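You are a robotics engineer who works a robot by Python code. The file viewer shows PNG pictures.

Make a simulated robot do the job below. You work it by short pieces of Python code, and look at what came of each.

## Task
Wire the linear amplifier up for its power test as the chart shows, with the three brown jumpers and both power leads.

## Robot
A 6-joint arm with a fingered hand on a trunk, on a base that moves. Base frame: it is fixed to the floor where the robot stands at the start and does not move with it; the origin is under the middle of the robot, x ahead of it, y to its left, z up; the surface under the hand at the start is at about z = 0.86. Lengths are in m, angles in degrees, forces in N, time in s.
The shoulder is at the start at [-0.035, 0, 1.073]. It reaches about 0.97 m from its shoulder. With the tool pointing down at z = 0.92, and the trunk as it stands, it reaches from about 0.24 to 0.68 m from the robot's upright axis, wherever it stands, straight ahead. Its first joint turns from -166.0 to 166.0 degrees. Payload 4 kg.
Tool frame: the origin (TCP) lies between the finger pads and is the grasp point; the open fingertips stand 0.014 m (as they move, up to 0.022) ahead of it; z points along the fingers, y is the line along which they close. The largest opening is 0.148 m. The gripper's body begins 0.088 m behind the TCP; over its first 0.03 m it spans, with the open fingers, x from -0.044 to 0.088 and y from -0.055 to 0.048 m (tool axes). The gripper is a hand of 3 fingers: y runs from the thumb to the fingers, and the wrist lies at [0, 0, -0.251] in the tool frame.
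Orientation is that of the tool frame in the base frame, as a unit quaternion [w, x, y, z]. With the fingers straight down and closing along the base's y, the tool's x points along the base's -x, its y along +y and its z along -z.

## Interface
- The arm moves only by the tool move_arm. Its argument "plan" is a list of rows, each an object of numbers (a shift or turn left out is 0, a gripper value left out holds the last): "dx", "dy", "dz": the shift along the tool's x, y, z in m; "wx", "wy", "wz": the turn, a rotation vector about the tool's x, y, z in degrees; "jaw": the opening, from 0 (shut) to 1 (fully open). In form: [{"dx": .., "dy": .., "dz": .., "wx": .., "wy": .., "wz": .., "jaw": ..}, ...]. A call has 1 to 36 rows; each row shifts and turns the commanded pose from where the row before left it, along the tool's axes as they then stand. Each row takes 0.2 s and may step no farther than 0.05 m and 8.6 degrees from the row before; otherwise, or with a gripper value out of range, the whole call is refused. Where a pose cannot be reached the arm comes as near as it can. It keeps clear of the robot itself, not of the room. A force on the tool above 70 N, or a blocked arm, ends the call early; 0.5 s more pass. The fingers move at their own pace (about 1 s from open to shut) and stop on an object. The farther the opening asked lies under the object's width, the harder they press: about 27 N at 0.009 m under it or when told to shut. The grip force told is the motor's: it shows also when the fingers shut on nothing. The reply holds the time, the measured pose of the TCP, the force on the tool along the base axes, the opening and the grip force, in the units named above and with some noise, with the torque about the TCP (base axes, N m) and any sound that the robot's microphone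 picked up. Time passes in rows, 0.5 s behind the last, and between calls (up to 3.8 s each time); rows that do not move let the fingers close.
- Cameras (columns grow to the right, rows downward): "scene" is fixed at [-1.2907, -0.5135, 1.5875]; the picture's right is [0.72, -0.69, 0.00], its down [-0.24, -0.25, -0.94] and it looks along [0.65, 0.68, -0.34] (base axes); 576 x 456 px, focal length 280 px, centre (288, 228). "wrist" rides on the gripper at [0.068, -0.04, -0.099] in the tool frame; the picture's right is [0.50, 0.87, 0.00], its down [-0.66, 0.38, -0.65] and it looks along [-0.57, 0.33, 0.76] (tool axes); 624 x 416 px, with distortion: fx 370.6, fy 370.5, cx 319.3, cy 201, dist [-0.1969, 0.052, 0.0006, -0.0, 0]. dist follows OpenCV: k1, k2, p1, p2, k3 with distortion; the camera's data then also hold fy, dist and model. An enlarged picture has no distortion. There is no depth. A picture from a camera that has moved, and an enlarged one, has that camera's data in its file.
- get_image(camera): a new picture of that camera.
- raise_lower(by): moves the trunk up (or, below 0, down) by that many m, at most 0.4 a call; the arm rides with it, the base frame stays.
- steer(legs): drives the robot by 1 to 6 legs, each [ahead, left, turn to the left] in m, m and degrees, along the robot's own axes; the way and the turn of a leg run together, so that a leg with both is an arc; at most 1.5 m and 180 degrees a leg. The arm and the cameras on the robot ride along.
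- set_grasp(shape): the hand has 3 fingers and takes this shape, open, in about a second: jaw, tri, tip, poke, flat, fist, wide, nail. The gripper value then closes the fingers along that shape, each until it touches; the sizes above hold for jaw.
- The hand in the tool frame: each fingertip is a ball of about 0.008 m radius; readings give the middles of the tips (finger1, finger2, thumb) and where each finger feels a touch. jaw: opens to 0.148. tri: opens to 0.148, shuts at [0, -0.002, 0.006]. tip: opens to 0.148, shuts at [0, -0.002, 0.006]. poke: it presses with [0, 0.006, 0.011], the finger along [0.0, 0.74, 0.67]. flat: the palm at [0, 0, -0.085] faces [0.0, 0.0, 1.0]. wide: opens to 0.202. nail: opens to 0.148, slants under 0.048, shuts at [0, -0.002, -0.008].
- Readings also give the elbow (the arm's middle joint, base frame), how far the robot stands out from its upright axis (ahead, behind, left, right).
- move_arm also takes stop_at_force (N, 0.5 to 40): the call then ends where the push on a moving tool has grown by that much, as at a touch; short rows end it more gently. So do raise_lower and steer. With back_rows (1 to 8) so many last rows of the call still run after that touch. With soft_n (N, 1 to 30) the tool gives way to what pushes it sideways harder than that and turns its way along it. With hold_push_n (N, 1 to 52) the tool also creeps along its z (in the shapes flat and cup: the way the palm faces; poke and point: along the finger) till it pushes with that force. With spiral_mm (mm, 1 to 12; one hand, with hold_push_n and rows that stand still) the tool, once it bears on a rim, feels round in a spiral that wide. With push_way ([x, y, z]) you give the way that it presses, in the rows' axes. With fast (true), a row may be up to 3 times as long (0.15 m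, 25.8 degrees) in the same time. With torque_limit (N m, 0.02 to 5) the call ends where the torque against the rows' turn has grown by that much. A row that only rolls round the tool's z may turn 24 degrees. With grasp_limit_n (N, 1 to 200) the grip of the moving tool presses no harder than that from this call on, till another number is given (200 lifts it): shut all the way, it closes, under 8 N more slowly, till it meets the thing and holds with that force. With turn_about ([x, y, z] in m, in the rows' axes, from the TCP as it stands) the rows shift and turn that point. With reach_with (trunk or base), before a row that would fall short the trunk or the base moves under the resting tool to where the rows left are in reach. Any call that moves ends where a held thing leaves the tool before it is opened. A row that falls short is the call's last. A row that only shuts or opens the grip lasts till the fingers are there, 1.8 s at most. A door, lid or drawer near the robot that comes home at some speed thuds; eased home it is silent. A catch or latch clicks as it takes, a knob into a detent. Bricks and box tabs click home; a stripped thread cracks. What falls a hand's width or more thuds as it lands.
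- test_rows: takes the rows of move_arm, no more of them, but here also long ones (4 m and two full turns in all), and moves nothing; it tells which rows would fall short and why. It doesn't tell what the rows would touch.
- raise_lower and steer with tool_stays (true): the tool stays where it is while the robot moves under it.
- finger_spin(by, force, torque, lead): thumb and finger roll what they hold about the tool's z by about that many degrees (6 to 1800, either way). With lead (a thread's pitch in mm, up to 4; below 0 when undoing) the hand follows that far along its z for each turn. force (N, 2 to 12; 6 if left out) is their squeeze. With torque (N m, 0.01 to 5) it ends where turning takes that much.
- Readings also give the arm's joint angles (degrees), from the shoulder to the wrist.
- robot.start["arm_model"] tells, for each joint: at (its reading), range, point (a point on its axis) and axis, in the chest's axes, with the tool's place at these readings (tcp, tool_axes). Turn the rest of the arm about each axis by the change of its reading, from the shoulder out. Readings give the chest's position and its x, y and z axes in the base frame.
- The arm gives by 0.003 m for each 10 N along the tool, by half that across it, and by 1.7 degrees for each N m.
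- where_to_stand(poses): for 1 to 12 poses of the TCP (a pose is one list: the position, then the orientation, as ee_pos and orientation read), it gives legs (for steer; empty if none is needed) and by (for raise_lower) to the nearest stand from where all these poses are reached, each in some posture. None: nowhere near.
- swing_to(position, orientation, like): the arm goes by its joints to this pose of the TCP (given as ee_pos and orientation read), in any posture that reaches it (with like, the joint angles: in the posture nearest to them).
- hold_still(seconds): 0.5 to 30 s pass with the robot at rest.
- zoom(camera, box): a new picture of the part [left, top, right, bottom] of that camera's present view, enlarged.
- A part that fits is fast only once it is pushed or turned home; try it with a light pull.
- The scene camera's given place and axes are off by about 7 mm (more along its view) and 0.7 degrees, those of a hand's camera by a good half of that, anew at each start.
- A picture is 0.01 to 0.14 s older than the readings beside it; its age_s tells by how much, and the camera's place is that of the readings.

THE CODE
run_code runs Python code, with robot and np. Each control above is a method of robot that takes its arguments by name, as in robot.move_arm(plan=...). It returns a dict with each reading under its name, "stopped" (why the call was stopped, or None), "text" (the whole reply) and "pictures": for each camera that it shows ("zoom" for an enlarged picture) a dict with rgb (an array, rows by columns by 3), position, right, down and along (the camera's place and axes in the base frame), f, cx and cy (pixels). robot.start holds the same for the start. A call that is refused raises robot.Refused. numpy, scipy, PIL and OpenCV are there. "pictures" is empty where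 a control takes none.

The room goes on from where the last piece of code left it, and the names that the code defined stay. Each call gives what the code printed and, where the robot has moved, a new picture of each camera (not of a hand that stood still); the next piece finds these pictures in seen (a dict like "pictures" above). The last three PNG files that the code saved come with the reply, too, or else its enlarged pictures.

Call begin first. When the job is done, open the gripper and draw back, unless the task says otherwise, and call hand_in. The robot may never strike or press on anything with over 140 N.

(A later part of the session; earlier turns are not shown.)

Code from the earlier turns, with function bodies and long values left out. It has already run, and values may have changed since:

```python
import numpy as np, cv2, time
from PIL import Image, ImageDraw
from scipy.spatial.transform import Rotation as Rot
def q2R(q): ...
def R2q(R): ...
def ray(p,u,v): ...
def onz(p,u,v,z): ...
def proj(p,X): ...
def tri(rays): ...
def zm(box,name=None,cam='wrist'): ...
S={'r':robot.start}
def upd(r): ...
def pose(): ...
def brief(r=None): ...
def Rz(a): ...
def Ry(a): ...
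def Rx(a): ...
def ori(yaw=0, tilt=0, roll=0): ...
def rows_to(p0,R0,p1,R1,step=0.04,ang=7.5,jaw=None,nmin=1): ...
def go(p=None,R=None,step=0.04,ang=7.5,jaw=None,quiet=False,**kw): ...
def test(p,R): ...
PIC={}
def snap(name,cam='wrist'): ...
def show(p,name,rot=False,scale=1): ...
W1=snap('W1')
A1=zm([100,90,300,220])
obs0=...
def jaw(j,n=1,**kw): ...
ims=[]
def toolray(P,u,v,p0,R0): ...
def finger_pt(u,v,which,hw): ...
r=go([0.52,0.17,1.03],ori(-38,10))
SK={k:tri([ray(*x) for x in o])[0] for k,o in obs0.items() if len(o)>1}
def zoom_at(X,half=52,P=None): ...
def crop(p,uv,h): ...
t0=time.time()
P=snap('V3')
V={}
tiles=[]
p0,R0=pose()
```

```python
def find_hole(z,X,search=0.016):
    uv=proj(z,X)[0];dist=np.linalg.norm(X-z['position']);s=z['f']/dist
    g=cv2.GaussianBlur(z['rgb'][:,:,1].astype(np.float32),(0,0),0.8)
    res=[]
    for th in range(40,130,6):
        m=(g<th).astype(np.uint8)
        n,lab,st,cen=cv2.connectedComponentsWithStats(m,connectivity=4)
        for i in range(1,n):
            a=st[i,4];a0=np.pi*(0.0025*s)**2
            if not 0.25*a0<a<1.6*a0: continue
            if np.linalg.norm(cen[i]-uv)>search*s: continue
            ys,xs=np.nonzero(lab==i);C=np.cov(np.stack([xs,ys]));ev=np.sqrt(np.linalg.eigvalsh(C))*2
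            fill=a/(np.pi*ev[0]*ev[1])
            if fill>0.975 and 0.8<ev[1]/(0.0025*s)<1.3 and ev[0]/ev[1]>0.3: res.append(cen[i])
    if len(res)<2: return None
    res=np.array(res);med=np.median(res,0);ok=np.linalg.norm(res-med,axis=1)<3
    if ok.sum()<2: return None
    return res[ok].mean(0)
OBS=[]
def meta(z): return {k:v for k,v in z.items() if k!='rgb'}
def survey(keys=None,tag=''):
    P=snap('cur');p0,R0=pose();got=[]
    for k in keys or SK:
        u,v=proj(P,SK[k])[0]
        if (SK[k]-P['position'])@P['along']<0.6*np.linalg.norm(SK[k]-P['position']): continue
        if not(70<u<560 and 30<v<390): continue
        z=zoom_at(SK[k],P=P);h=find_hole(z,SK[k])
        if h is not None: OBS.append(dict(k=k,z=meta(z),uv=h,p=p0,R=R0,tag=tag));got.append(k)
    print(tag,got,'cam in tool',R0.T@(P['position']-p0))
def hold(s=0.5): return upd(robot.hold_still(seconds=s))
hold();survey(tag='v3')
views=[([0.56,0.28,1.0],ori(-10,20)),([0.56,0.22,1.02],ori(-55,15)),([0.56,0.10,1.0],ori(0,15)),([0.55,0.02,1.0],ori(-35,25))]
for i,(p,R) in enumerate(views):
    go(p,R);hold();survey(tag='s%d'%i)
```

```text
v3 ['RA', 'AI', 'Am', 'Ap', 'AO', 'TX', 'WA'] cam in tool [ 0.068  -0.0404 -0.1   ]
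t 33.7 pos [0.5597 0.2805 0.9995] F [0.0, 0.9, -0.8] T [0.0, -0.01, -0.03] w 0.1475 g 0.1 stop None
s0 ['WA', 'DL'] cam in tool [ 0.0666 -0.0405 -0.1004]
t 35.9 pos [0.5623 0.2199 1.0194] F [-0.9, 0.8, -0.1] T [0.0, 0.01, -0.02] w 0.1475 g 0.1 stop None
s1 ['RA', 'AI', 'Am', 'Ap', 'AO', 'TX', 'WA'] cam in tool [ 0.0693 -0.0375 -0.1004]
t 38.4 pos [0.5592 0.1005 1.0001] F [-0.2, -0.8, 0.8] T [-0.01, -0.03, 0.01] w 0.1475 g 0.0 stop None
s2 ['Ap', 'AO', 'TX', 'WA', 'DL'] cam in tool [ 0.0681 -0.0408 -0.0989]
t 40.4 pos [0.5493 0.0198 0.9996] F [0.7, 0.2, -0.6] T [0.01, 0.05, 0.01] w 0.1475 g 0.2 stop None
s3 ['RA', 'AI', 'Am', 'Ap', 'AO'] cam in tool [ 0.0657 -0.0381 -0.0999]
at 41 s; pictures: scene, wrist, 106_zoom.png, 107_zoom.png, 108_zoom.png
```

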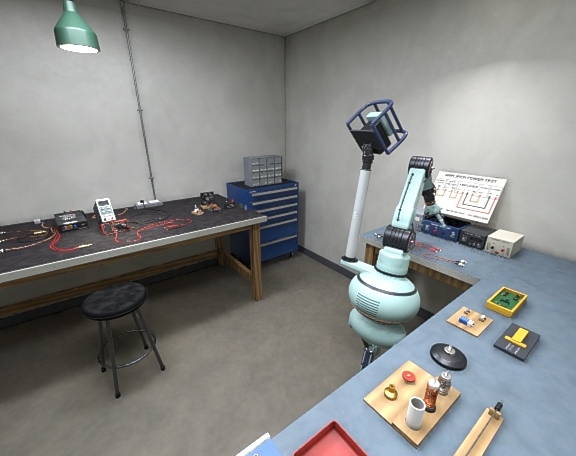

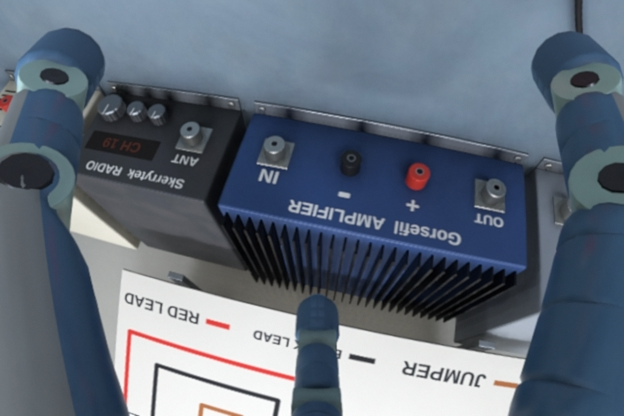

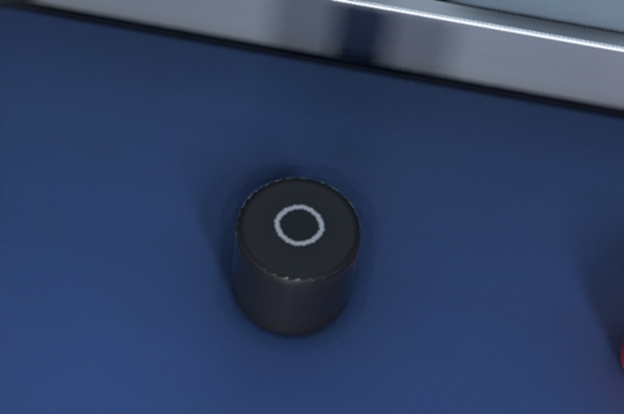

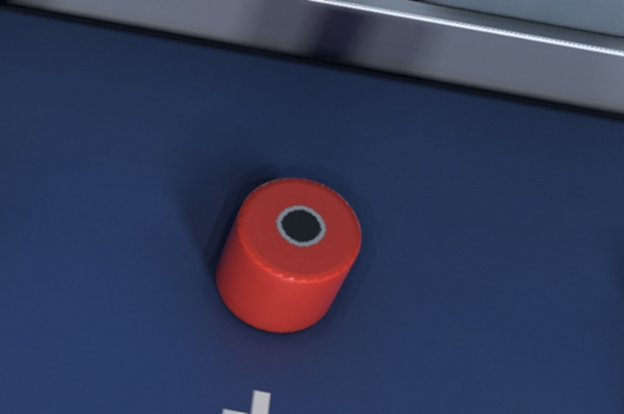

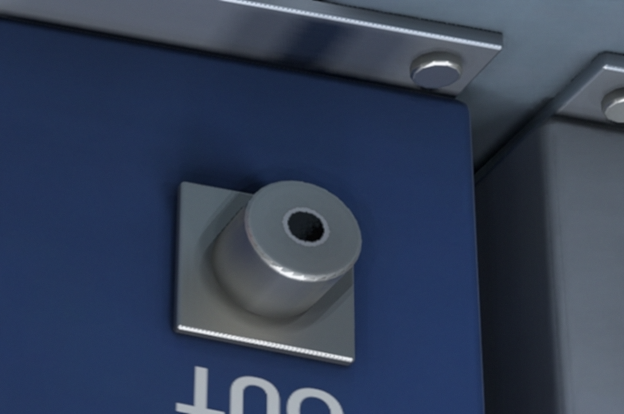

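```python
views=[([0.54,-0.10,1.0],ori(-5,15)),([0.53,-0.12,1.02],ori(-60,15)),([0.52,-0.24,1.0],ori(-35,25)),([0.52,-0.32,1.02],ori(-10,5)),([0.50,-0.25,1.05],ori(-65,5)),([0.40,-0.12,1.10],ori(-35,0))]
for i,(p,R) in enumerate(views):
    go(p,R);hold();survey(tag='t%d'%i)
from scipy.optimize import least_squares
keys=list(SK)
def camfrom(o,x,mode):
    z=dict(o['z'])
    if mode=='pic':
        Rc=np.stack([z['right'],z['down'],z['along']],1);pc=z['position']+Rc@x[:3]
    else:
        Rc=o['R']@RC0;pc=o['p']+o['R']@PC0+Rc@x[:3]
    Rc=Rc@Rot.from_rotvec(x[3:6]).as_matrix()
    z.update(position=pc,right=Rc[:,0],down=Rc[:,1],along=Rc[:,2]);return z
RC0=Rot.from_matrix([o['R'].T@np.stack([o['z']['right'],o['z']['down'],o['z']['along']],1) for o in OBS]).mean().as_matrix()
PC0=np.mean([o['R'].T@(o['z']['position']-o['p']) for o in OBS],0)
def resid(x,mode):
    out=[]
    for o in OBS:
        z=camfrom(o,x,mode);X=x[6+3*keys.index(o['k']):][:3]
        out+=list((proj(z,X)[0]-o['uv'])/z['f']*np.linalg.norm(X-z['position'])*1000)
    return np.array(out)
FIT={}
for mode in ['pic','ee']:
    x0=np.r_[np.zeros(6),np.concatenate([SK[k] for k in keys])]
    f=least_squares(resid,x0,args=(mode,),loss='soft_l1',x_scale=0.001);FIT[mode]=f.x
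    print(mode,'rms mm',np.sqrt(np.mean(f.fun**2)),'max',np.abs(f.fun).max(),f.x[:3],np.degrees(f.x[3:6]))
    for i,k in enumerate(keys): print(' ',k,f.x[6+3*i:9+3*i],sum(o['k']==k for o in OBS))
show(PIC['cur'],'a')
```

```text
t 42.3 pos [ 0.5399 -0.0988  0.9999] F [0.3, -0.6, 0.9] T [0.0, -0.02, 0.0] w 0.1475 g 0.0 stop None
t0 ['RA', 'AI', 'Am', 'Ap', 'AO', 'TX'] cam in tool [ 0.0653 -0.04   -0.0995]
t 44.7 pos [ 0.5312 -0.1223  1.0201] F [0.5, -0.3, -0.1] T [0.03, 0.02, -0.02] w 0.1475 g 0.0 stop None
t1 ['Pm', 'RA', 'Pp'] cam in tool [ 0.0676 -0.0378 -0.1009]
t 46.5 pos [ 0.5216 -0.2401  0.999 ] F [-0.1, 1.2, -0.1] T [-0.02, 0.03, 0.01] w 0.1475 g 0.1 stop None
t2 ['Pm', 'RA', 'Pp'] cam in tool [ 0.0679 -0.0401 -0.0996]
t 48.4 pos [ 0.5183 -0.3187  1.0224] F [-0.7, 1.1, 0.0] T [0.01, 0.01, 0.0] w 0.1475 g 0.0 stop None
  off by 0.0032 0.19
t3 ['Pm', 'RA', 'AI', 'Pp'] cam in tool [ 0.0658 -0.04   -0.0993]
t 51.0 pos [ 0.4983 -0.2511  1.05  ] F [-0.1, -0.4, -0.7] T [0.0, -0.01, -0.01] w 0.1475 g 0.0 stop None
t4 ['Pm', 'Pp'] cam in tool [ 0.0679 -0.038  -0.0998]
t 52.9 pos [ 0.4002 -0.1206  1.0974] F [0.0, 0.1, 0.1] T [0.04, 0.01, -0.01] w 0.1475 g 0.2 stop None
t5 ['Pm', 'RA', 'AI', 'Am', 'Ap', 'AO', 'Pp'] cam in tool [ 0.0668 -0.0386 -0.099 ]
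pic rms mm 0.4582033578736222 max 1.4840078873877136 [ 0.0013 -0.0009  0.0076] [-0.3113 -0.0289 -0.41  ]
  Pm [ 0.6418 -0.2819  0.9024] 5
  RA [ 0.6624 -0.1239  0.9027] 8
  AI [ 0.6716 -0.0523  0.9027] 6
  Am [0.6789 0.0075 0.903 ] 5
  Ap [0.6854 0.0589 0.9029] 6
  AO [0.6932 0.1185 0.9029] 6
  TX [0.7017 0.1859 0.9029] 4
  WA [0.7107 0.2571 0.9027] 4
  DL [0.7207 0.3369 0.9027] 2
  Pp [ 0.635  -0.3335  0.9025] 5
ee rms mm 0.5092052538805157 max 1.4298307145467357 [ 0.0018 -0.0039  0.0075] [-0.1915 -0.1041 -0.3441]
  Pm [ 0.6382 -0.2812  0.9008] 5
  RA [ 0.6594 -0.1237  0.9   ] 8
  AI [ 0.6682 -0.052   0.9002] 6
  Am [0.6762 0.0073 0.8998] 5
  Ap [0.6827 0.0587 0.8999] 6
  AO [0.6904 0.1182 0.9   ] 6
  TX [0.6992 0.1853 0.9003] 4
  WA [0.7091 0.257  0.8997] 4
  DL [0.7214 0.3389 0.8984] 2
  Pp [ 0.6316 -0.3327  0.9007] 5
at 53 s; pictures: scene, wrist, a.png
```

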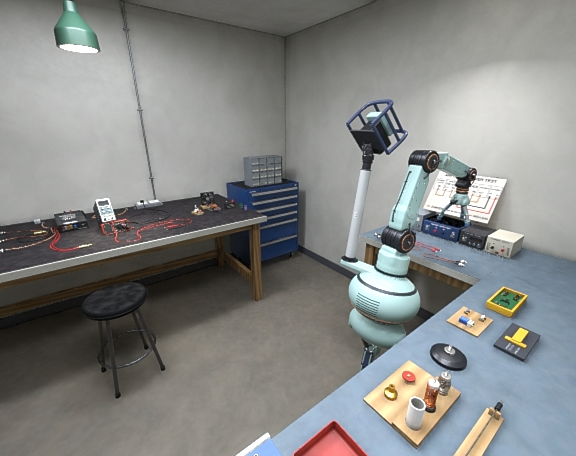

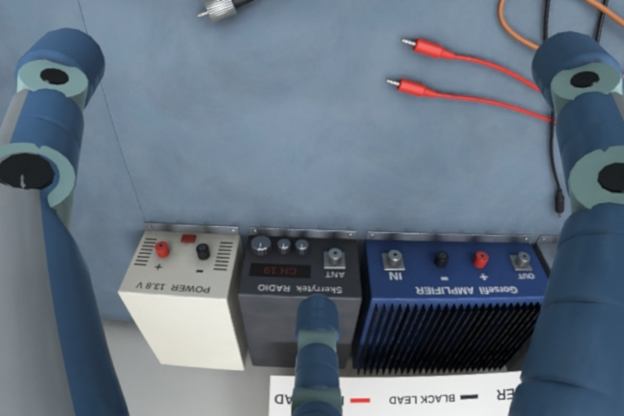

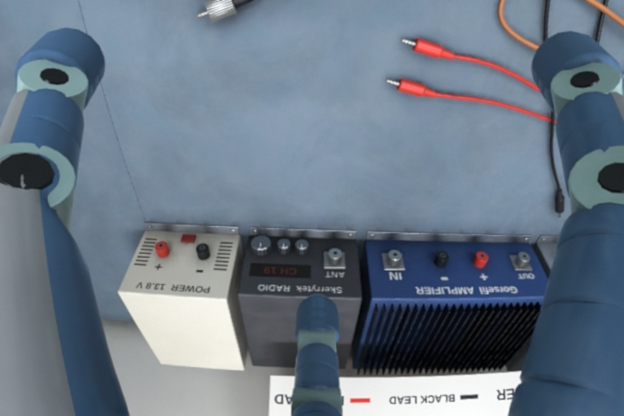

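```python
def resid2(x):
    out=[]
    for o in OBS:
        z=camfrom(o,x,'pic');X=x[6+3*keys.index(o['k']):][:3]
        z['f']=z['f']*(1+x[-1])
        out+=list((proj(z,X)[0]-o['uv'])/z['f']*np.linalg.norm(X-z['position'])*1000)
    return np.array(out)
f=least_squares(resid2,np.r_[FIT['pic'],0],x_scale=0.001)
print(np.sqrt(np.mean(f.fun**2)),f.x[:3],np.degrees(f.x[3:6]),f.x[-1])
cov=np.linalg.inv(f.jac.T@f.jac)*np.mean(f.fun**2);print(np.sqrt(np.diag(cov))[[0,1,2,3,4,5,6,7,8,-1]])
print(f.x[6:-1].reshape(-1,3))
rr=f.fun.reshape(-1,2)
for t in dict.fromkeys(o['tag'] for o in OBS):
    idx=[i for i,o in enumerate(OBS) if o['tag']==t];print(t,rr[idx].mean(0),rr[idx].std(0))
for t in dict.fromkeys(o['tag'] for o in OBS):
    o=[o for o in OBS if o['tag']==t][0]
    Rc=np.stack([o['z']['right'],o['z']['down'],o['z']['along']],1)
    print(t,o['p'],o['z']['position']-o['R']@PC0-o['p'],np.degrees(Rot.from_matrix(Rc@RC0.T@o['R'].T).as_rotvec()))
print(PC0,RC0)
go([0.38,-0.17,1.0],ori(-38,-25));hold()
```

```text
0.44678221094328535 [0.0009 0.001  0.0096] [-0.171   0.0067 -0.426 ] -0.008402190030687753
[0.0005 0.0013 0.0011 0.0017 0.0011 0.0005 0.0005 0.0004 0.0011 0.0042]
[[ 0.642  -0.2821  0.9037]
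 [ 0.6624 -0.124   0.904 ]
 [ 0.6716 -0.0523  0.9041]
 [ 0.6789  0.0075  0.9044]
 [ 0.6853  0.0589  0.9043]
 [ 0.693   0.1184  0.9043]
 [ 0.7015  0.1858  0.9044]
 [ 0.7106  0.2571  0.9041]
 [ 0.7205  0.3369  0.9041]
 [ 0.635  -0.3335  0.904 ]]
v3 [-0.1399 -0.0256] [0.3357 0.1391]
s0 [ 0.2388 -0.3314] [0.1134 0.1355]
s1 [0.1287 0.0501] [0.2402 0.0874]
s2 [0.0765 0.8967] [0.1196 0.2745]
s3 [-0.2686 -0.1931] [0.1828 0.1796]
t0 [ 0.0627 -0.7638] [0.1985 0.1506]
t1 [ 0.2375 -0.9524] [0.0442 0.0221]
t2 [-0.0326  1.051 ] [0.0954 0.2643]
t3 [0.2037 0.0232] [0.1846 0.3336]
t4 [ 0.4145 -0.015 ] [0.0036 0.0029]
t5 [-0.3179  0.1573] [0.2657 0.1303]
v3 [0.5195 0.1694 1.0321] [-0.0013 -0.0005  0.0002] [0.0861 0.0338 0.1516]
s0 [0.5593 0.2805 0.9995] [ 0.0002 -0.0013  0.0008] [-0.0963  0.0041 -0.1167]
s1 [0.5621 0.22   1.0194] [0.0001 0.0028 0.0001] [-0.1138 -0.0831 -0.1236]
s2 [0.5591 0.1009 1.0001] [-0.0007 -0.0016 -0.001 ] [ 0.0054 -0.0905  0.0776]
s3 [0.5489 0.0199 0.9995] [0.0017 0.0001 0.0008] [-0.0615  0.1512  0.013 ]
t0 [ 0.54   -0.0985  1.    ] [ 0.0018 -0.0009  0.0003] [ 0.0157 -0.0598  0.0868]
t1 [ 0.5311 -0.1221  1.0202] [0.0009 0.0013 0.001 ] [-0.0452 -0.0409 -0.1021]
t2 [ 0.5215 -0.2398  0.999 ] [-0.0009 -0.0004 -0.0004] [ 0.038   0.1691 -0.0751]
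t3 [ 0.5186 -0.3189  1.0222] [ 0.0013 -0.001  -0.0003] [-0.1689  0.0318 -0.0189]
t4 [ 0.4984 -0.2509  1.05  ] [ 0.0008  0.0012 -0.    ] [ 0.0314 -0.0375 -0.0526]
t5 [ 0.4005 -0.1211  1.0973] [ 0.0007  0.0003 -0.0007] [ 0.1653 -0.0342 -0.0884]
[ 0.0672 -0.0392 -0.0997] [[ 0.5003 -0.6549 -0.5664]
 [ 0.8658  0.3779  0.3279]
 [-0.0007 -0.6545  0.7561]]
t 54.6 pos [ 0.3808 -0.1666  1.0017] F [0.0, -0.3, -0.2] T [0.02, 0.01, 0.0] w 0.1475 g 0.0 stop None
  off by 0.0039 0.16
at 55 s; pictures: scene, wrist
```

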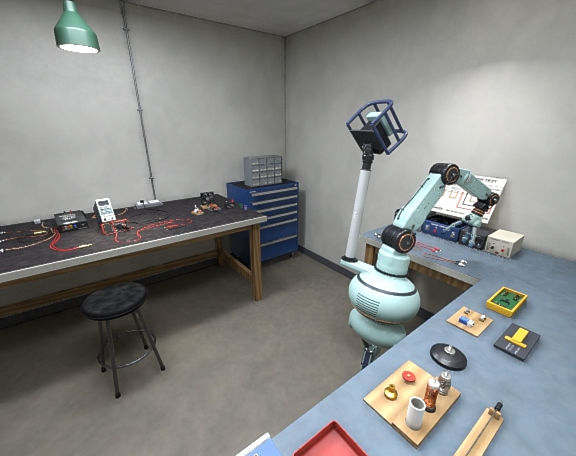

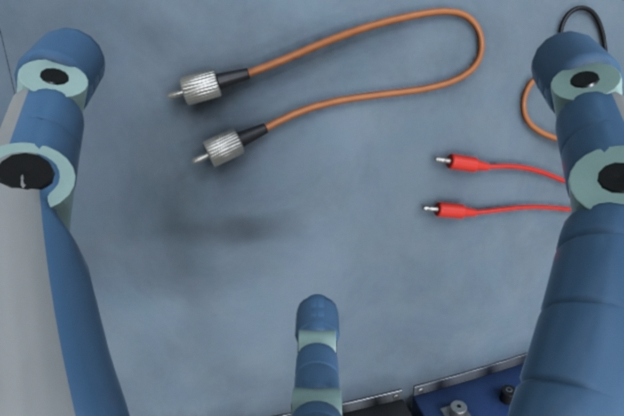

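```python
XC=FIT['pic'][:6].copy()
SK={k:FIT['pic'][6+3*i:9+3*i].copy() for i,k in enumerate(keys)}
RC=RC0@Rot.from_rotvec(XC[3:6]).as_matrix();PC=PC0+RC0@XC[:3]
print(PC)
def cal(z):
    z=dict(z)
    if z.get('cal'): return z
    Rc=np.stack([z['right'],z['down'],z['along']],1);pc=z['position']+Rc@XC[:3]
    Rc=Rc@Rot.from_rotvec(XC[3:6]).as_matrix()
    z.update(position=pc,right=Rc[:,0],down=Rc[:,1],along=Rc[:,2],cal=True);return z
def intool(z):
    z=dict(z);z.update(position=PC,right=RC[:,0],down=RC[:,1],along=RC[:,2],cal=True);return z
def snap(name='cur',cam='wrist'):
    p=robot.get_image(camera=cam)['pictures'][cam]
    if cam=='wrist': p=cal(p)
    PIC[name]=p;return p
def zm(box,name=None,cam='wrist'):
    r=robot.zoom(camera=cam,box=[int(b) for b in box]);p=r['pictures']['zoom']
    if name: Image.fromarray(p['rgb']).save(name+'.png')
    return cal(p) if cam=='wrist' else p
La=zm([150,55,300,175],'a');Ra=zm([405,140,520,225],'b')
go([0.42,-0.10,0.98],ori(-38,5));hold()
Pq=snap()
```

```text
[ 0.0642 -0.036  -0.0934]
t 56.3 pos [ 0.4208 -0.1007  0.9799] F [-0.3, 0.2, -0.1] T [-0.01, -0.01, -0.01] w 0.1475 g 0.1 stop None
at 57 s; pictures: scene, wrist, a.png, b.png
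```

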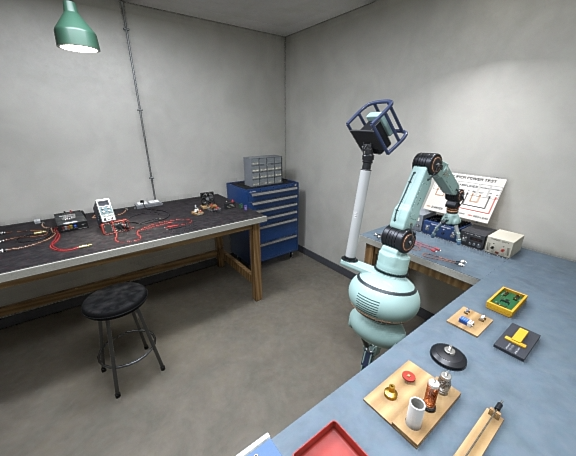

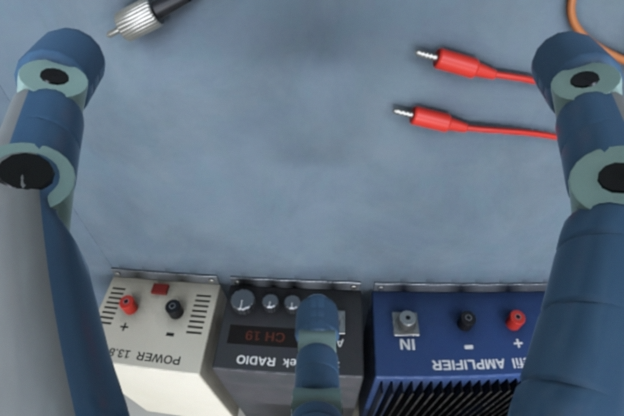

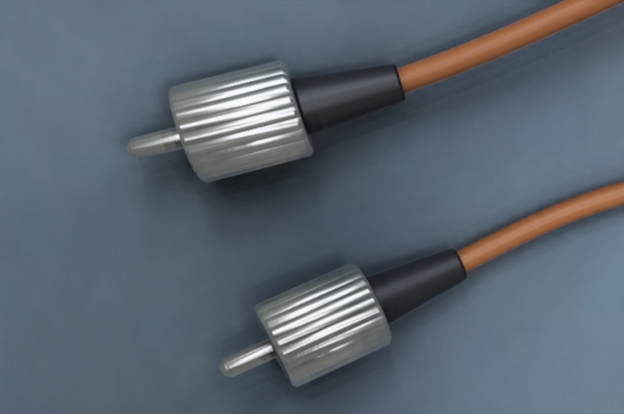

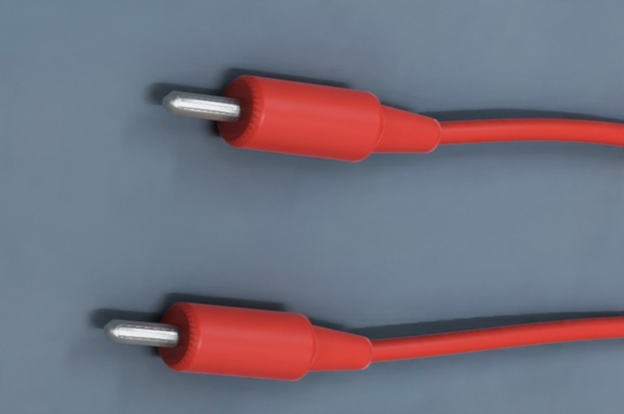

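```python
Rb=zm([385,35,535,140],'a');Lb=zm([90,0,200,70],'b');Ab=zm([350,265,550,400],'c')
```

```text
at 57 s; pictures: a.png, b.png, c.png
```

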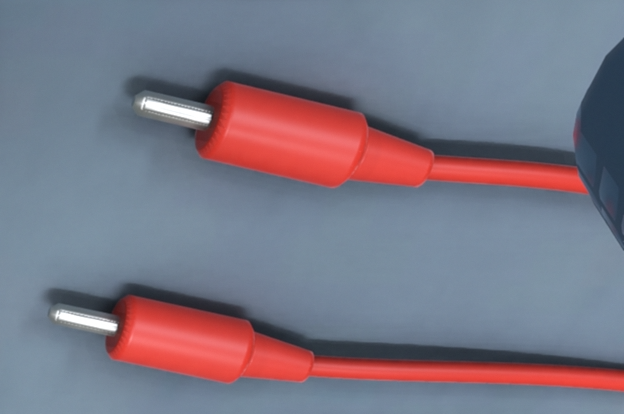

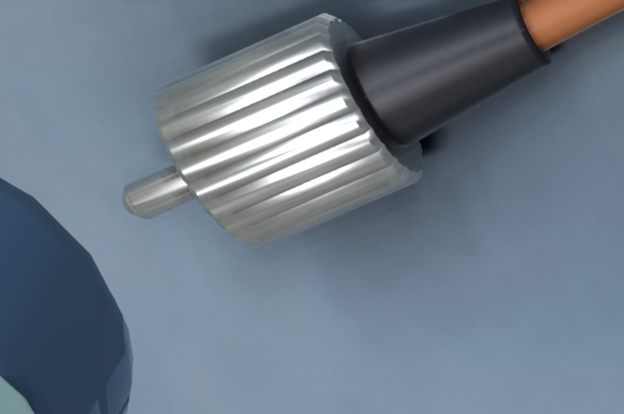

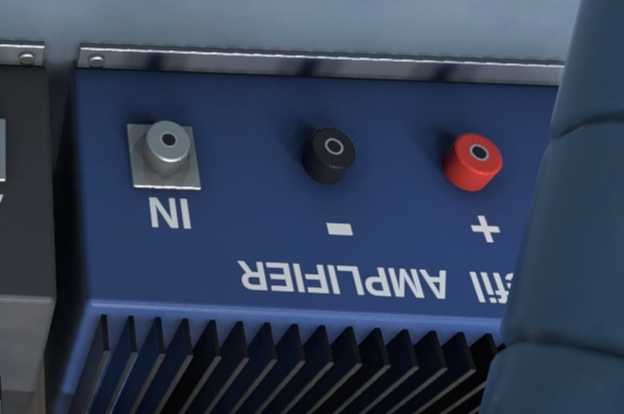

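```python
def T2(*a):
    X,e=tri([ray(a[i],*a[i+1]) for i in range(0,len(a),2)]);return X,np.round(e,4)
print('red1 tip',T2(Ra,(165,101),Rb,(134,103)),'end',T2(Ra,(438,134),Rb,(430,167)))
print('red2 tip',T2(Ra,(106,331),Rb,(50,314)),'end',T2(Ra,(369,351),Rb,(310,365)))
print('L2 tip',T2(La,(221,369),Lb,(125,203)),'end',T2(La,(463,262),Lb,(533,25)))
def d(z,a,b,h): return np.linalg.norm(onz(z,*a,h)-onz(z,*b,h))
h=0.870
print('PL pin',d(La,(127,149),(180,139),h),'barrel',d(La,(183,137),(298,108),h),'dia',d(La,(225,73),(258,168),h),'boot',d(La,(298,108),(401,82),h),d(La,(296,80),(311,132),h),d(La,(396,64),(405,100),h))
h=0.866
print('ban pin',d(Ra,(165,101),(237,111),h),'body',d(Ra,(237,111),(368,128),h),'dia',d(Ra,(305,82),(295,156),h),'boot',d(Ra,(368,128),(438,134),h))
YAW=-7.29;AX=np.array([np.cos(np.radians(YAW)),np.sin(np.radians(YAW)),0]);LAT=np.array([-AX[1],AX[0],0]);UP=np.array([0,0,1.])
print({k:round(float(v@AX),4) for k,v in SK.items()})
def onax(z,u,v,a):
    o,dd=ray(z,u,v);return o+dd*(a-o@AX)/(dd@AX)
V3=PIC['V3'];V3=cal(V3)
print('amp corner top',T2(Ab,(92,300),V3,(93,254)),'bottom',T2(Ab,(75,68),V3,(125,184)),'plate',T2(Ab,(132,186),V3,(122,216)))
a0=SK['AI']@AX
for nm,(z,uv) in dict(amp=(Ab,(92,300)),fin=(Ab,(103,315)),radio=(Pq,(360,380)),power=(Pq,(200,371)),watt=(V3,(344,309)),load=(V3,(496,291)),bot=(Ab,(75,68))).items(): print(nm,onax(z,*uv,a0+0.014))
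print(T2(Ab,(92,300),V3,(93,254))[0]@AX-a0)
print('chart',T2(cal(W1),(207,232),Pq,(0,0))) if False else None
print('chart corner',T2(cal(W1),(463,277),V3,(398,369)))
```

```text
red1 tip (array([ 0.4305, -0.0523,  0.8673]), array([0.0004, 0.0004])) end (array([ 0.4462, -0.0042,  0.8695]), array([0.0001, 0.0001]))
red2 tip (array([ 0.4685, -0.0654,  0.867 ]), array([0.0002, 0.0002])) end (array([ 0.4835, -0.0175,  0.8692]), array([0.0002, 0.0002]))
L2 tip (array([ 0.392 , -0.2236,  0.8753]), array([0.0003, 0.0003])) end (array([ 0.3824, -0.1716,  0.8657]), array([0.0002, 0.0002]))
PL pin 0.00988281476853281 barrel 0.02226135710287148 dia 0.017849894554585626 boot 0.020375903166002723 0.009705956587030561 0.006726719559058121
ban pin 0.013578537437238325 body 0.025508809995579387 dia 0.012741654095618135 boot 0.013928478398781946
{'Pm': 0.6724, 'RA': 0.6727, 'AI': 0.6728, 'Am': 0.6725, 'Ap': 0.6724, 'AO': 0.6725, 'TX': 0.6725, 'WA': 0.6723, 'DL': 0.6721, 'Pp': 0.6721}
amp corner top (array([ 0.6861, -0.0847,  0.9562]), array([0.0023, 0.0023])) bottom (array([ 0.6812, -0.0857,  0.8681]), array([0.0017, 0.0017])) plate (array([ 0.6817, -0.0669,  0.9154]), array([0.0002, 0.0002]))
amp [ 0.6816 -0.0841  0.9554]
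fin [ 0.682  -0.0808  0.96  ]
radio [ 0.6796 -0.0995  0.9592]
power [ 0.6611 -0.2442  0.9607]
watt [0.7127 0.1592 0.9892]
load [0.7293 0.2886 0.9656]
bot [ 0.6815 -0.0852  0.866 ]
0.018554269351043318
chart corner (array([0.8159, 0.2055, 1.0075]), array([0.0011, 0.0011]))
at 57 s; pictures: none, as the robot has not moved
```

```python
AM=robot.start['arm_model'];JI=[0,1,3,4,5,6]
AT=np.array(AM['at']);RNG=np.array(AM['range']);PT=np.array(AM['point']);AXS=np.array(AM['axis'])
def chest(r=None):
    r=r or S['r'];return np.array(r['chest position']),np.array(r['chest axes']).T
def fk(q,ch=None,links=False):
    cp,cR=ch or chest();R=cR.copy();p=cp.copy();pts=[]
    for j in JI:
        Rj=Rot.from_rotvec(AXS[j]/np.linalg.norm(AXS[j])*np.radians(q[j]-AT[j])).as_matrix()
        pts.append(p+R@PT[j]);p=p+R@(PT[j]-Rj@PT[j]);R=R@Rj
    out=(p+R@np.array(AM['tcp']),R@np.array(AM['tool_axes']).T)
    return out+(pts,) if links else out
def ik(p,R,q0,ch=None):
    q0=np.array(q0,float)
    def f(x):
        q=q0.copy();q[JI]=x;pp,RR=fk(q,ch)
        return np.r_[(pp-p)*1000,np.degrees(Rot.from_matrix(RR@R.T).as_rotvec())*5,(x-q0[JI])*0.002]
    s=least_squares(f,q0[JI]);q=q0.copy();q[JI]=s.x;return q,np.linalg.norm(s.fun[:6])
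def ikpath(p1,R1,q0=None,ch=None,p0=None,R0=None,n=10):
    q=np.array(S['r']['joint angles'] if q0 is None else q0,float)
    if p0 is None: p0,R0=fk(q,ch)
    rv=Rot.from_matrix(R0.T@R1).as_rotvec();qs=[]
    for t in np.linspace(0,1,n+1)[1:]:
        q,e=ik(p0+(p1-p0)*t,R0@Rot.from_rotvec(rv*t).as_matrix(),q,ch);qs.append(q)
    return np.array(qs),e
print(fk(S['r']['joint angles']),pose())
FAZ={'t':-90.,'1':30.,'2':150.}
def gori(h,al,top='1'):
    f=np.array([np.cos(np.radians(h)),np.sin(np.radians(h)),0]);a=np.radians(al)
    z=f*np.cos(a)-UP*np.sin(a);u=f*np.sin(a)+UP*np.cos(a)
    return np.stack([u,np.cross(z,u),z],1)@Rz(-FAZ[top])
for al in (40,45):
  for dch in ([0,0,0],[0,0,-0.15],[-0.12,0,-0.12],[0,0,0.09]):
    cp,cR=chest();ch=(cp+dch,cR);print(al,dch)
    for k in ['Pp','RA','AI','Ap','TX','DL']:
        q,e=ik(SK[k]-AX*0.016,gori(YAW,al),[0,20,0,90,0,20,60],ch);print('  ',k,q.round(0),round(e,1))
```

```text
(array([ 0.4211, -0.1001,  0.9817]), array([[-0.7857,  0.6152,  0.0653],
       [ 0.6128,  0.7884, -0.0538],
       [-0.0846, -0.0022, -0.9964]])) (array([ 0.4205, -0.1011,  0.98  ]), array([[-0.7858,  0.6152,  0.0639],
       [ 0.6128,  0.7884, -0.0537],
       [-0.0834, -0.003 , -0.9965]]))
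40 [0, 0, 0]
   Pp [ 34.  39.   0.  92. 107.  25. -62.] 0.0
   RA [ 11.  32.   0. 105. -15. -17.  73.] 0.0
   AI [  3.  32.   0. 105.  11. -16.  53.] 0.0
   Ap [ -9.  34.   0. 100.  48. -19.  23.] 0.0
   TX [-22.  40.   0.  88.  81. -25.  -3.] 0.0
   DL [-34.  53.   0.  61. -72.  36. 152.] 0.0
40 [0, 0, -0.15]
   Pp [ 35.  26.   0.  87.  69.  27. -21.] 0.0
   RA [ 12.  17.   0. 100.  58.   6.   1.] 0.0
   AI [  3.  17.   0. 100. -42.   4. 105.] 0.0
   Ap [-10.  20.   0.  96. -68.  15. 137.] 0.0
   TX [-23.  27.   0.  84. -64.  28. 139.] 0.0
   DL [-35.  43.   0.  56. -55.  44. 131.] 0.0
40 [-0.12, 0, -0.12]
   Pp [29. 44.  0. 57. 45. 28.  8.] 0.0
   RA [10. 36.  0. 72. 12. 13. 48.] 0.0
   AI [  3.  36.   0.  71. -15.  14.  78.] 0.0
   Ap [ -8.  39.   0.  65. -37.  21. 104.] 0.0
   TX [-19.  49.   0.  46. -41.  34. 110.] 0.0
   DL [-29.  68.   0.  12. -39.  49. 108.] 36.2
40 [0, 0, 0.09]
   Pp [ 33.  49.   0.  90. 123.  27. -79.] 0.0
   RA [ 11.  43.   0. 103.  -9. -25.  67.] 0.0
   AI [  3.  43.   0. 103.   7. -25.  57.] 0.0
   Ap [ -9.  45.   0.  98.  33. -25.  39.] 0.0
   TX [-21.  50.   0.  86.  64. -27.  15.] 0.0
   DL [-33.  62.   0.  59. -81.  34. 163.] 0.0
45 [0, 0, 0]
   Pp [ 33.  39.   0.  88.  87.  22. -42.] 0.0
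   RA [ 11.  31.   0. 101. -29.  -9.  87.] 0.0
   AI [  3.  31.   0. 101.  19.  -8.  44.] 0.0
   Ap [ -9.  34.   0.  97.  72. -13.  -1.] 0.0
   TX [-21.  40.   0.  85. -80.  23. 158.] 0.0
   DL [-33.  54.   0.  57. -59.  37. 140.] 0.0
45 [0, 0, -0.15]
   Pp [35. 27.  0. 83. 52. 29. -4.] 0.0
   RA [12. 18.  0. 96. 22. 12. 37.] 0.0
   AI [  3.  18.   0.  96. -12.  12.  75.] 0.0
   Ap [-10.  20.   0.  92. -42.  19. 112.] 0.0
   TX [-22.  28.   0.  79. -49.  31. 123.] 0.0
   DL [-34.  45.   0.  49. -45.  49. 121.] 0.0
45 [-0.12, 0, -0.12]
   Pp [29. 47.  0. 50. 33. 35. 21.] 0.0
   RA [10. 38.  0. 66.  7. 22. 53.] 0.0
   AI [ 3. 38.  0. 65. -8. 23. 71.] 0.0
   Ap [ -8.  41.   0.  58. -24.  29.  91.] 0.0
   TX [-18.  53.   0.  36. -30.  43.  99.] 0.0
   DL [-28.  67.   0.  12. -34.  51. 104.] 47.2
45 [0, 0, 0.09]
   Pp [ 33.  49.   0.  87. 108.  22. -64.] 0.0
   RA [ 11.  42.   0. 100. -13. -17.  71.] 0.0
   AI [  3.  42.   0. 100.   9. -17.  55.] 0.0
   Ap [ -9.  44.   0.  95.  44. -18.  28.] 0.0
   TX [ -21.   49.    0.   83. -100.   22.  178.] 0.0
   DL [-32.  63.   0.  55. -67.  34. 149.] 0.0
at 57 s; pictures: none, as the robot has not moved
```

```python
go([0.42,-0.05,1.03],ori(-38,0))
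r=upd(robot.raise_lower(by=0.07));print(r['text'])
def hv(h): return np.array([np.cos(np.radians(h)),np.sin(np.radians(h)),0])
for h,p in [(-107,[0.477,-0.037,0.87]),(-107,[0.477,-0.037,0.95]),(-80,[0.387,-0.2,0.87]),(20,[0.63,0.16,0.87]),(69,[0.44,0.23,0.87]),(-7,[0.5,0.2,0.87]),(-7,[0.5,-0.1,0.87]),(-7,[0.55,-0.3,0.9])]:
    for top in '1t':
        for q0 in ([0,30,0,100,0,-25,60 if top=='1' else -170],):
            qs,e=ikpath(np.array(p),gori(h,40,top),q0=ik(SK['AI'],gori(YAW,40,top),q0)[0]);print(h,p,top,qs[-1].round(0),round(e,1))
```

```text
t 57.6 pos [ 0.4184 -0.0471  1.0305] F [0.0, 0.1, 0.8] T [0.03, -0.02, -0.01] w 0.1475 g 0.0 stop None
  off by 0.0033 0.31
t: 59.0
ee_pos: [0.4181, -0.0514, 1.0985]
orientation: [0.001, 0.326, 0.945, 0.003]
contact_force: [0.2, -0.3, 1.1]
wrist_torque: [0.03, 0.01, -0.02]
width: 0.1475
grip_force: 0.1
shape: jaw
fingertips: [[0.0712, 0.0414, 0.0059], [-0.0714, 0.0415, 0.006], [-0.0007, -0.0812, 0.0063]]
joint angles: [7.2, 7.7, 0.0, 108.7, 1.3, 57.3, -59.7]
elbow: [0.1086, -0.0101, 1.5044]
trunk travel left (down, up): [-0.295, 0.022]
robot x, y, heading: [-0.0014, -0.0023, 0.4]
stands out: [0.51, 0.261, 0.355, 0.26]
chest position: [-0.0475, -0.0, 1.1495]
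chest axes: [[0.9944, 0.0, -0.1057], [0.0, 1.0, 0.0], [0.1057, 0.0, 0.9944]]
-107 [0.477, -0.037, 0.87] 1 [-15.  55.   0.  85. 136. -73.  31.] 0.0
-107 [0.477, -0.037, 0.87] t [ -15.   55.    0.   85.  136.  -73. -209.] 0.0
-107 [0.477, -0.037, 0.95] 1 [-15.  46.   0.  88. 137. -78.  26.] 0.0
-107 [0.477, -0.037, 0.95] t [ -15.   46.    0.   88.  137.  -78. -214.] 0.0
-80 [0.387, -0.2, 0.87] 1 [  2.  41.   0. 127.  83. -49.  53.] 0.0
-80 [0.387, -0.2, 0.87] t [   2.   41.    0.  127.   83.  -49. -187.] 0.0
20 [0.63, 0.16, 0.87] 1 [-11.  47.   0. 107. -12. -30.  64.] 0.0
20 [0.63, 0.16, 0.87] t [ -11.   47.    0.  107.  -12.  -30. -176.] 0.0
69 [0.44, 0.23, 0.87] 1 [ -7.  42.   0. 123. -68. -46.  70.] 0.0
69 [0.44, 0.23, 0.87] t [  -7.   42.    0.  123.  -68.  -46. -170.] 0.0
-7 [0.5, 0.2, 0.87] 1 [-34.  43.   0. 123.  48. -46.  48.] 0.0
-7 [0.5, 0.2, 0.87] t [ -34.   43.    0.  123.   48.  -46. -192.] 0.0
-7 [0.5, -0.1, 0.87] 1 [ 13.  41.   0. 133.  -7. -50.  62.] 0.0
-7 [0.5, -0.1, 0.87] t [  13.   41.    0.  133.   -7.  -50. -178.] 0.0
-7 [0.55, -0.3, 0.9] 1 [ 36.  43.   0. 110. -46. -35.  84.] 0.0
-7 [0.55, -0.3, 0.9] t [  36.   43.    0.  110.  -46.  -35. -156.] 0.0
at 59 s; pictures: scene, wrist
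```

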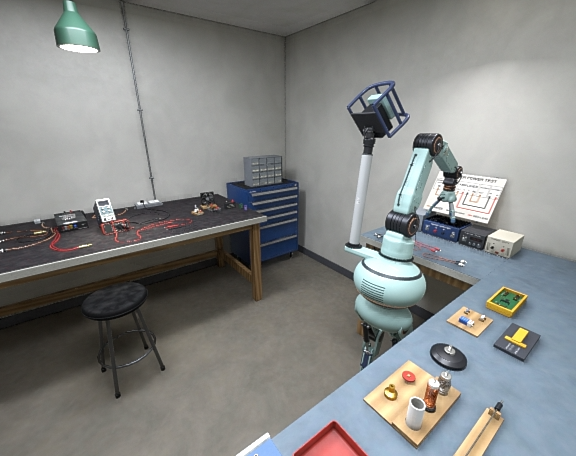

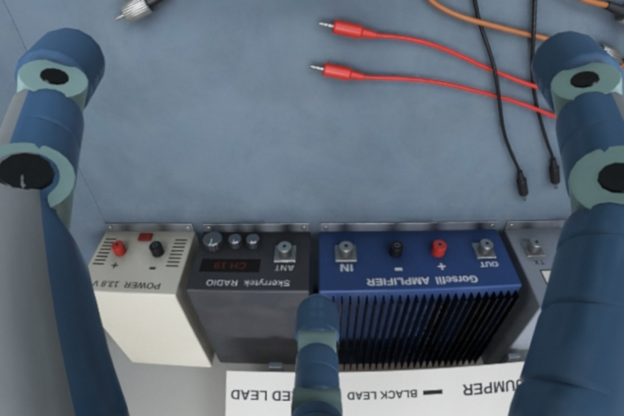

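```python
def swingcheck(q1):
    q0=np.array(S['r']['joint angles'])
    for t in np.linspace(0,1,7):
        p,R,pts=fk(q0+(q1-q0)*t,links=True);print('  ',p,'wrist',pts[4],'ax',round(p@AX,3))
def swing(p,R,like):
    r=upd(robot.swing_to(position=[float(x) for x in p],orientation=R2q(R),like=[float(x) for x in like]));brief();print(r['joint angles']);return r
jaw(0.2)
pt=np.array([0.47,-0.05,1.05]);Rt=gori(-107,40)
q1,e=ik(pt,Rt,[-15,40,0,88,137,-78,26]);print(q1,e);swingcheck(q1)
```

```text
[-14.0727  34.7498   0.      89.939  137.39   -83.8099  19.7777] 8.428342367280167e-06
   [ 0.4189 -0.0503  1.1003] wrist [ 0.4182 -0.0514  1.351 ] ax 0.422
   [0.5489 0.0216 1.1096] wrist [ 0.4441 -0.0275  1.3319] ax 0.542
   [0.651  0.0327 1.1436] wrist [ 0.4674 -0.0005  1.311 ] ax 0.642
   [ 0.6986 -0.0098  1.1589] wrist [0.4876 0.0296 1.2884] ax 0.694
   [ 0.6768 -0.0656  1.1345] wrist [0.5044 0.0622 1.2641] ax 0.68
   [ 0.591  -0.0874  1.0853] wrist [0.5173 0.097  1.2383] ax 0.597
   [ 0.47 -0.05  1.05] wrist [0.5261 0.1337 1.2111] ax 0.473
at 62 s; pictures: scene, wrist
```

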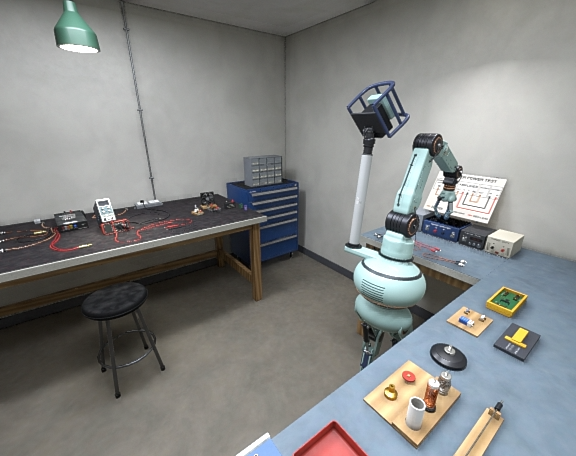

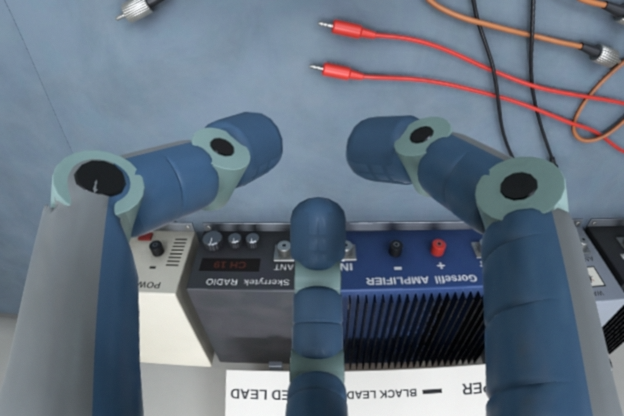

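```python
pt=np.array([0.54,-0.05,1.06]);Rt=gori(-7,40)
q1,e=ik(pt,Rt,[5,20,0,125,0,-30,60]);print(q1,e);swingcheck(q1)
swing(pt,Rt,q1)
def mv(p=None,R=None,**kw):
    p0,R0=pose();p1=p0 if p is None else np.array(p,float);R1=R0 if R is None else R
    if np.linalg.norm(p1-p0)>0.03 or Rot.from_matrix(R0.T@R1).magnitude()>0.15:
        qs,e=ikpath(p1,R1,n=8)
        bad=e>1 or np.any(qs[:,JI]<RNG[JI,0]+2) or np.any(qs[:,JI]>RNG[JI,1]-2) or np.abs(qs[:,5]).min()<8
        if bad: print(qs.round(0),e);raise RuntimeError('path doubtful')
    return go(p1,R1,**kw)
mv([0.485,-0.015,0.93],gori(-107,40));hold();print(S['r']['joint angles'])
```

```text
[  4.249   11.7708   0.     129.815    6.0436 -17.7333  56.3729] 4.7140871805624897e-05
   [ 0.4189 -0.0503  1.1003] wrist [ 0.4182 -0.0514  1.351 ] ax 0.422
   [ 0.4477 -0.0484  1.0787] wrist [ 0.4107 -0.0473  1.3267] ax 0.45
   [ 0.4739 -0.047   1.0633] wrist [ 0.4015 -0.0432  1.3033] ax 0.476
   [ 0.4969 -0.0464  1.0539] wrist [ 0.3907 -0.039   1.2809] ax 0.499
   [ 0.5159 -0.0467  1.0505] wrist [ 0.3784 -0.0348  1.2597] ax 0.518
   [ 0.5305 -0.048   1.0526] wrist [ 0.3646 -0.0307  1.2397] ax 0.532
   [ 0.54 -0.05  1.06] wrist [ 0.3494 -0.0266  1.2211] ax 0.542
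t 64.2 pos [ 0.5404 -0.05    1.0604] F [-0.3, 0.8, 0.6] T [0.06, 0.04, 0.03] w 0.0296 g 0.1 stop None
[4.3, 11.6, 0.0, 129.8, 6.2, -17.5, 56.2]
t 67.5 pos [ 0.4841 -0.0138  0.9308] F [0.6, 0.1, 0.2] T [-0.03, 0.0, 0.0] w 0.0296 g 0.1 stop None
[-16.9, 49.3, 0.0, 84.6, 137.6, -78.0, 27.5]
at 68 s; pictures: scene, wrist
```

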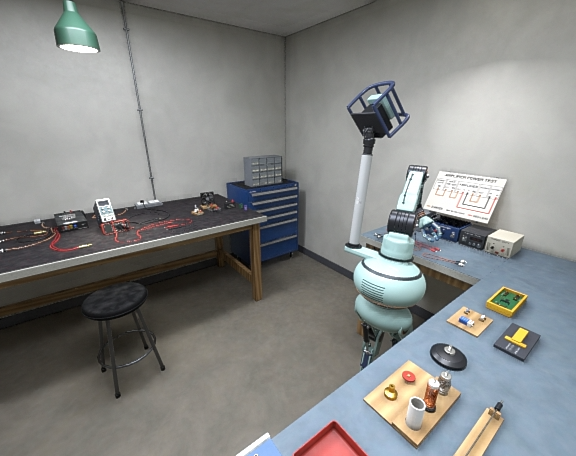

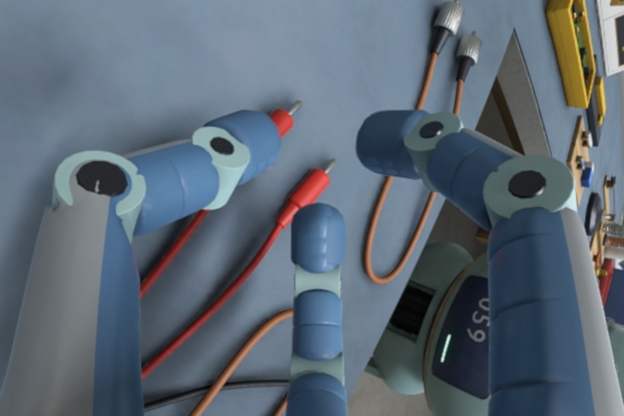

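```python
MODEL={'ban':[(0.001,0.002),(0.013,0.002),(0.013,0.006),(0.037,0.006),(0.037,0.0042),(0.051,0.003)],
       'pl':[(0.001,0.002),(0.010,0.002),(0.010,0.009),(0.032,0.009),(0.032,0.005),(0.052,0.0035)]}
def ecam(z):
    z=dict(z);p0,R0=pose();Rc=R0@RC
    z.update(position=p0+R0@PC,right=Rc[:,0],down=Rc[:,1],along=Rc[:,2],cal=True);return z
def circ(c,a,r,n=40):
    a=a/np.linalg.norm(a);e1=np.cross(a,[0.3,0.2,0.9]);e1/=np.linalg.norm(e1);e2=np.cross(a,e1)
    t=np.linspace(0,2*np.pi,n);return c+r*(np.outer(np.cos(t),e1)+np.outer(np.sin(t),e2))
def pl(im,z,X,col,th=1):
    uv=proj(z,X);cv2.polylines(im,[np.round(uv*16).astype(np.int32)],False,col,th,cv2.LINE_AA,4)
def draw_plug(im,z,kind,tip,a,col=(0,255,0)):
    M=MODEL[kind];n=np.cross(a,tip-z['position']);n/=np.linalg.norm(n)
    for s,r in M[2:4]+M[5:]: pl(im,z,circ(tip-a*s,a,r),col)
    for sg in (1,-1): pl(im,z,np.array([tip]+[tip-a*s+sg*n*r for s,r in M]),col)
def draw_tips(im,z,col=(255,255,0)):
    p0,R0=pose()
    for t in S['r']['fingertips']:
        c=p0+R0@np.array(t);pl(im,z,circ(c,c-z['position'],0.008),col)
def save(im,name): Image.fromarray(im).save(name+'.png')
z=ecam(zm([200,80,440,280]));im=z['rgb'].copy();draw_tips(im,z)
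for tip,end in [([0.4305,-0.0523,0.8673],[0.4462,-0.0042,0.8695]),([0.4685,-0.0654,0.867],[0.4835,-0.0175,0.8692])]:
    tip=np.array(tip);a=tip-end;a/=np.linalg.norm(a);draw_plug(im,z,'ban',tip,a)
save(cv2.resize(im,None,fx=1.5,fy=1.5),'a')
```

```text
at 68 s; pictures: a.png
```

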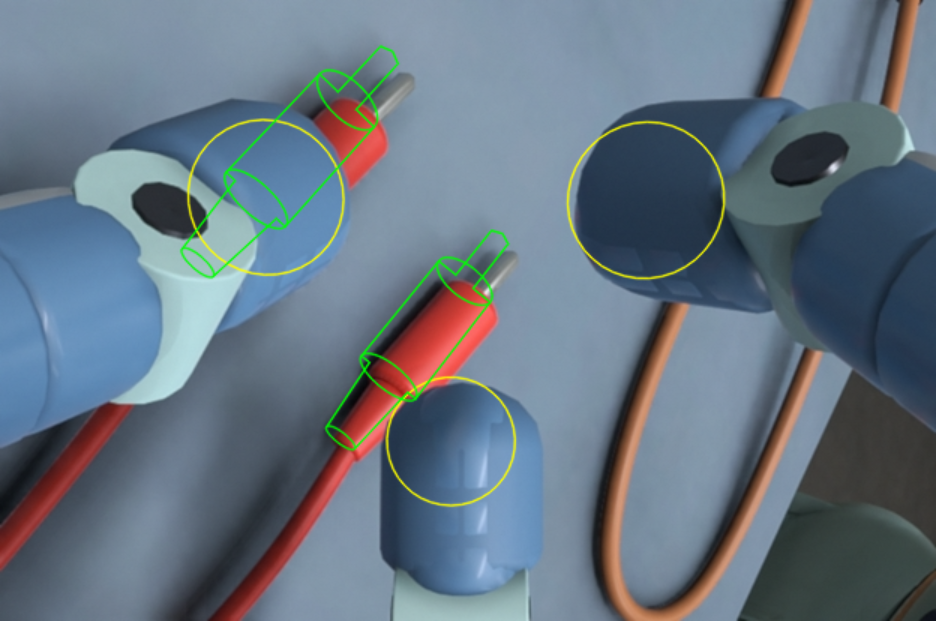

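```python
def tips_world():
    p0,R0=pose();return p0+np.array(S['r']['fingertips'])@R0.T
def shift(d,**kw):
    return go(pose()[0]+np.array(d,float),None,**kw)
def touch(d,f=3,step=0.002,**kw):
    return shift(d,step=step,stop_at_force=f,**kw)
Rt=gori(-107,40)
mv([0.50,-0.12,0.892],Rt);hold();print(tips_world())
r=touch([0,0,-0.025],3);print(r['text']);print(tips_world())
r=hold(1);print(r['text']);print(tips_world())
```

```text
t 69.0 pos [ 0.5009 -0.1235  0.8886] F [0.3, 0.6, -0.1] T [0.02, 0.02, 0.01] w 0.0296 g 0.0 stop None
  off by 0.005 0.52
[[ 0.4959 -0.1407  0.9022]
 [ 0.4826 -0.1135  0.8748]
 [ 0.5204 -0.1261  0.8751]]
t 71.4 pos [ 0.5004 -0.121   0.8811] F [-0.1, -0.3, 1.3] T [0.02, -0.04, 0.02] w 0.0299 g 0.1 stop stopped in row 7: the force on the tool changed by as much as was asked; the commanded pose now lies on the row's line, as far along as the tool got
  off by 0.0183 0.16
t: 71.4
ee_pos: [0.5004, -0.121, 0.8811]
orientation: [0.396, 0.708, -0.564, 0.154]
contact_force: [-0.1, -0.3, 1.3]
wrist_torque: [0.02, -0.04, 0.02]
width: 0.0299
grip_force: 0.1
shape: jaw
fingertips: [[0.0201, 0.0107, 0.005], [-0.0207, 0.0109, 0.0055], [-0.0003, -0.0218, 0.0056]]
touch: [-, -, [-0.0053, -0.0245, 0.0148]]
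joint angles: [-6.1, 54.3, 0.0, 83.7, 130.8, -70.6, 25.3]
elbow: [0.3255, 0.0352, 1.2979]
joints allow a turn about the tool's z of: [140.0, -190.0]
trunk travel left (down, up): [-0.295, 0.022]
robot x, y, heading: [-0.0015, -0.0023, 0.4]
stands out: [0.62, 0.26, 0.355, 0.26]
chest position: [-0.0475, -0.0001, 1.1513]
chest axes: [[0.9943, 0.0, -0.1065], [0.0, 1.0, 0.0], [0.1065, 0.0, 0.9943]]
stopped in row 7: the force on the tool changed by as much as was asked; the commanded pose now lies on the row's line, as far along as the tool got
[[ 0.4958 -0.1388  0.8954]
 [ 0.4826 -0.1116  0.868 ]
 [ 0.5191 -0.1238  0.8689]]
t: 72.4
ee_pos: [0.4993, -0.1208, 0.8823]
orientation: [0.396, 0.708, -0.564, 0.154]
contact_force: [0.1, -0.8, 1.3]
mean force: [0.09, -0.11, 1.7]
wrist_torque: [-0.03, -0.01, -0.03]
width: 0.0298
grip_force: 0.1
shape: jaw
fingertips: [[0.0201, 0.0107, 0.005], [-0.0207, 0.0109, 0.0055], [-0.0001, -0.0233, 0.0059]]
touch: [-, -, [-0.005, -0.0252, 0.0148]]
joint angles: [-6.2, 54.2, 0.0, 83.9, 130.8, -70.6, 25.4]
elbow: [0.3269, 0.0366, 1.3011]
trunk travel left (down, up): [-0.295, 0.022]
robot x, y, heading: [-0.0015, -0.0023, 0.4]
stands out: [0.619, 0.26, 0.355, 0.26]
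chest position: [-0.0475, -0.0001, 1.1514]
chest axes: [[0.9943, 0.0, -0.1064], [0.0, 1.0, 0.0], [0.1064, 0.0, 0.9943]]
[[ 0.4947 -0.1386  0.8966]
 [ 0.4815 -0.1114  0.8692]
 [ 0.5194 -0.1239  0.8694]]
at 72 s; pictures: scene, wrist
```

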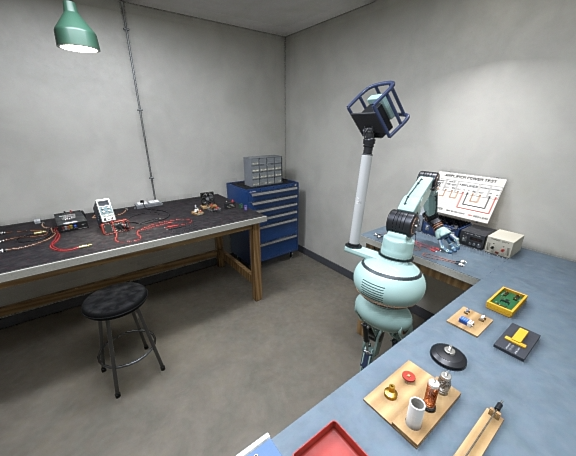

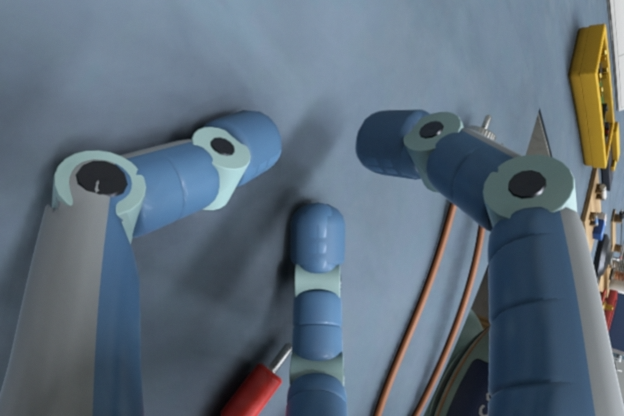

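```python
ZB=0.859
shift([0,0,0.03])
U1=np.array([0.866,0.5,0])
def pinch_tool(rho): return -0.5*rho*U1+np.array([0,0,0.0055])
def pose_for_pinch(P,R,rho): return np.array(P)-R@pinch_tool(rho)
tip=np.array([0.466,-0.066,0.865]);a=hv(-107)
mv(pose_for_pinch(tip-a*0.040+UP*0.026,Rt,0.023),Rt);hold()
z=ecam(zm([220,70,420,250]));im=z['rgb'].copy();draw_plug(im,z,'ban',tip,a);save(im,'a');Zp=z
```

```text
t 73.0 pos [ 0.5003 -0.1217  0.9134] F [-0.3, -0.4, -0.8] T [-0.01, 0.03, 0.01] w 0.0305 g 0.1 stop None
t 74.1 pos [ 0.4755 -0.0271  0.9044] F [0.4, 1.1, -0.2] T [0.03, -0.01, 0.01] w 0.0296 g 0.0 stop None
  off by 0.004 0.28
at 75 s; pictures: scene, wrist, a.png
```

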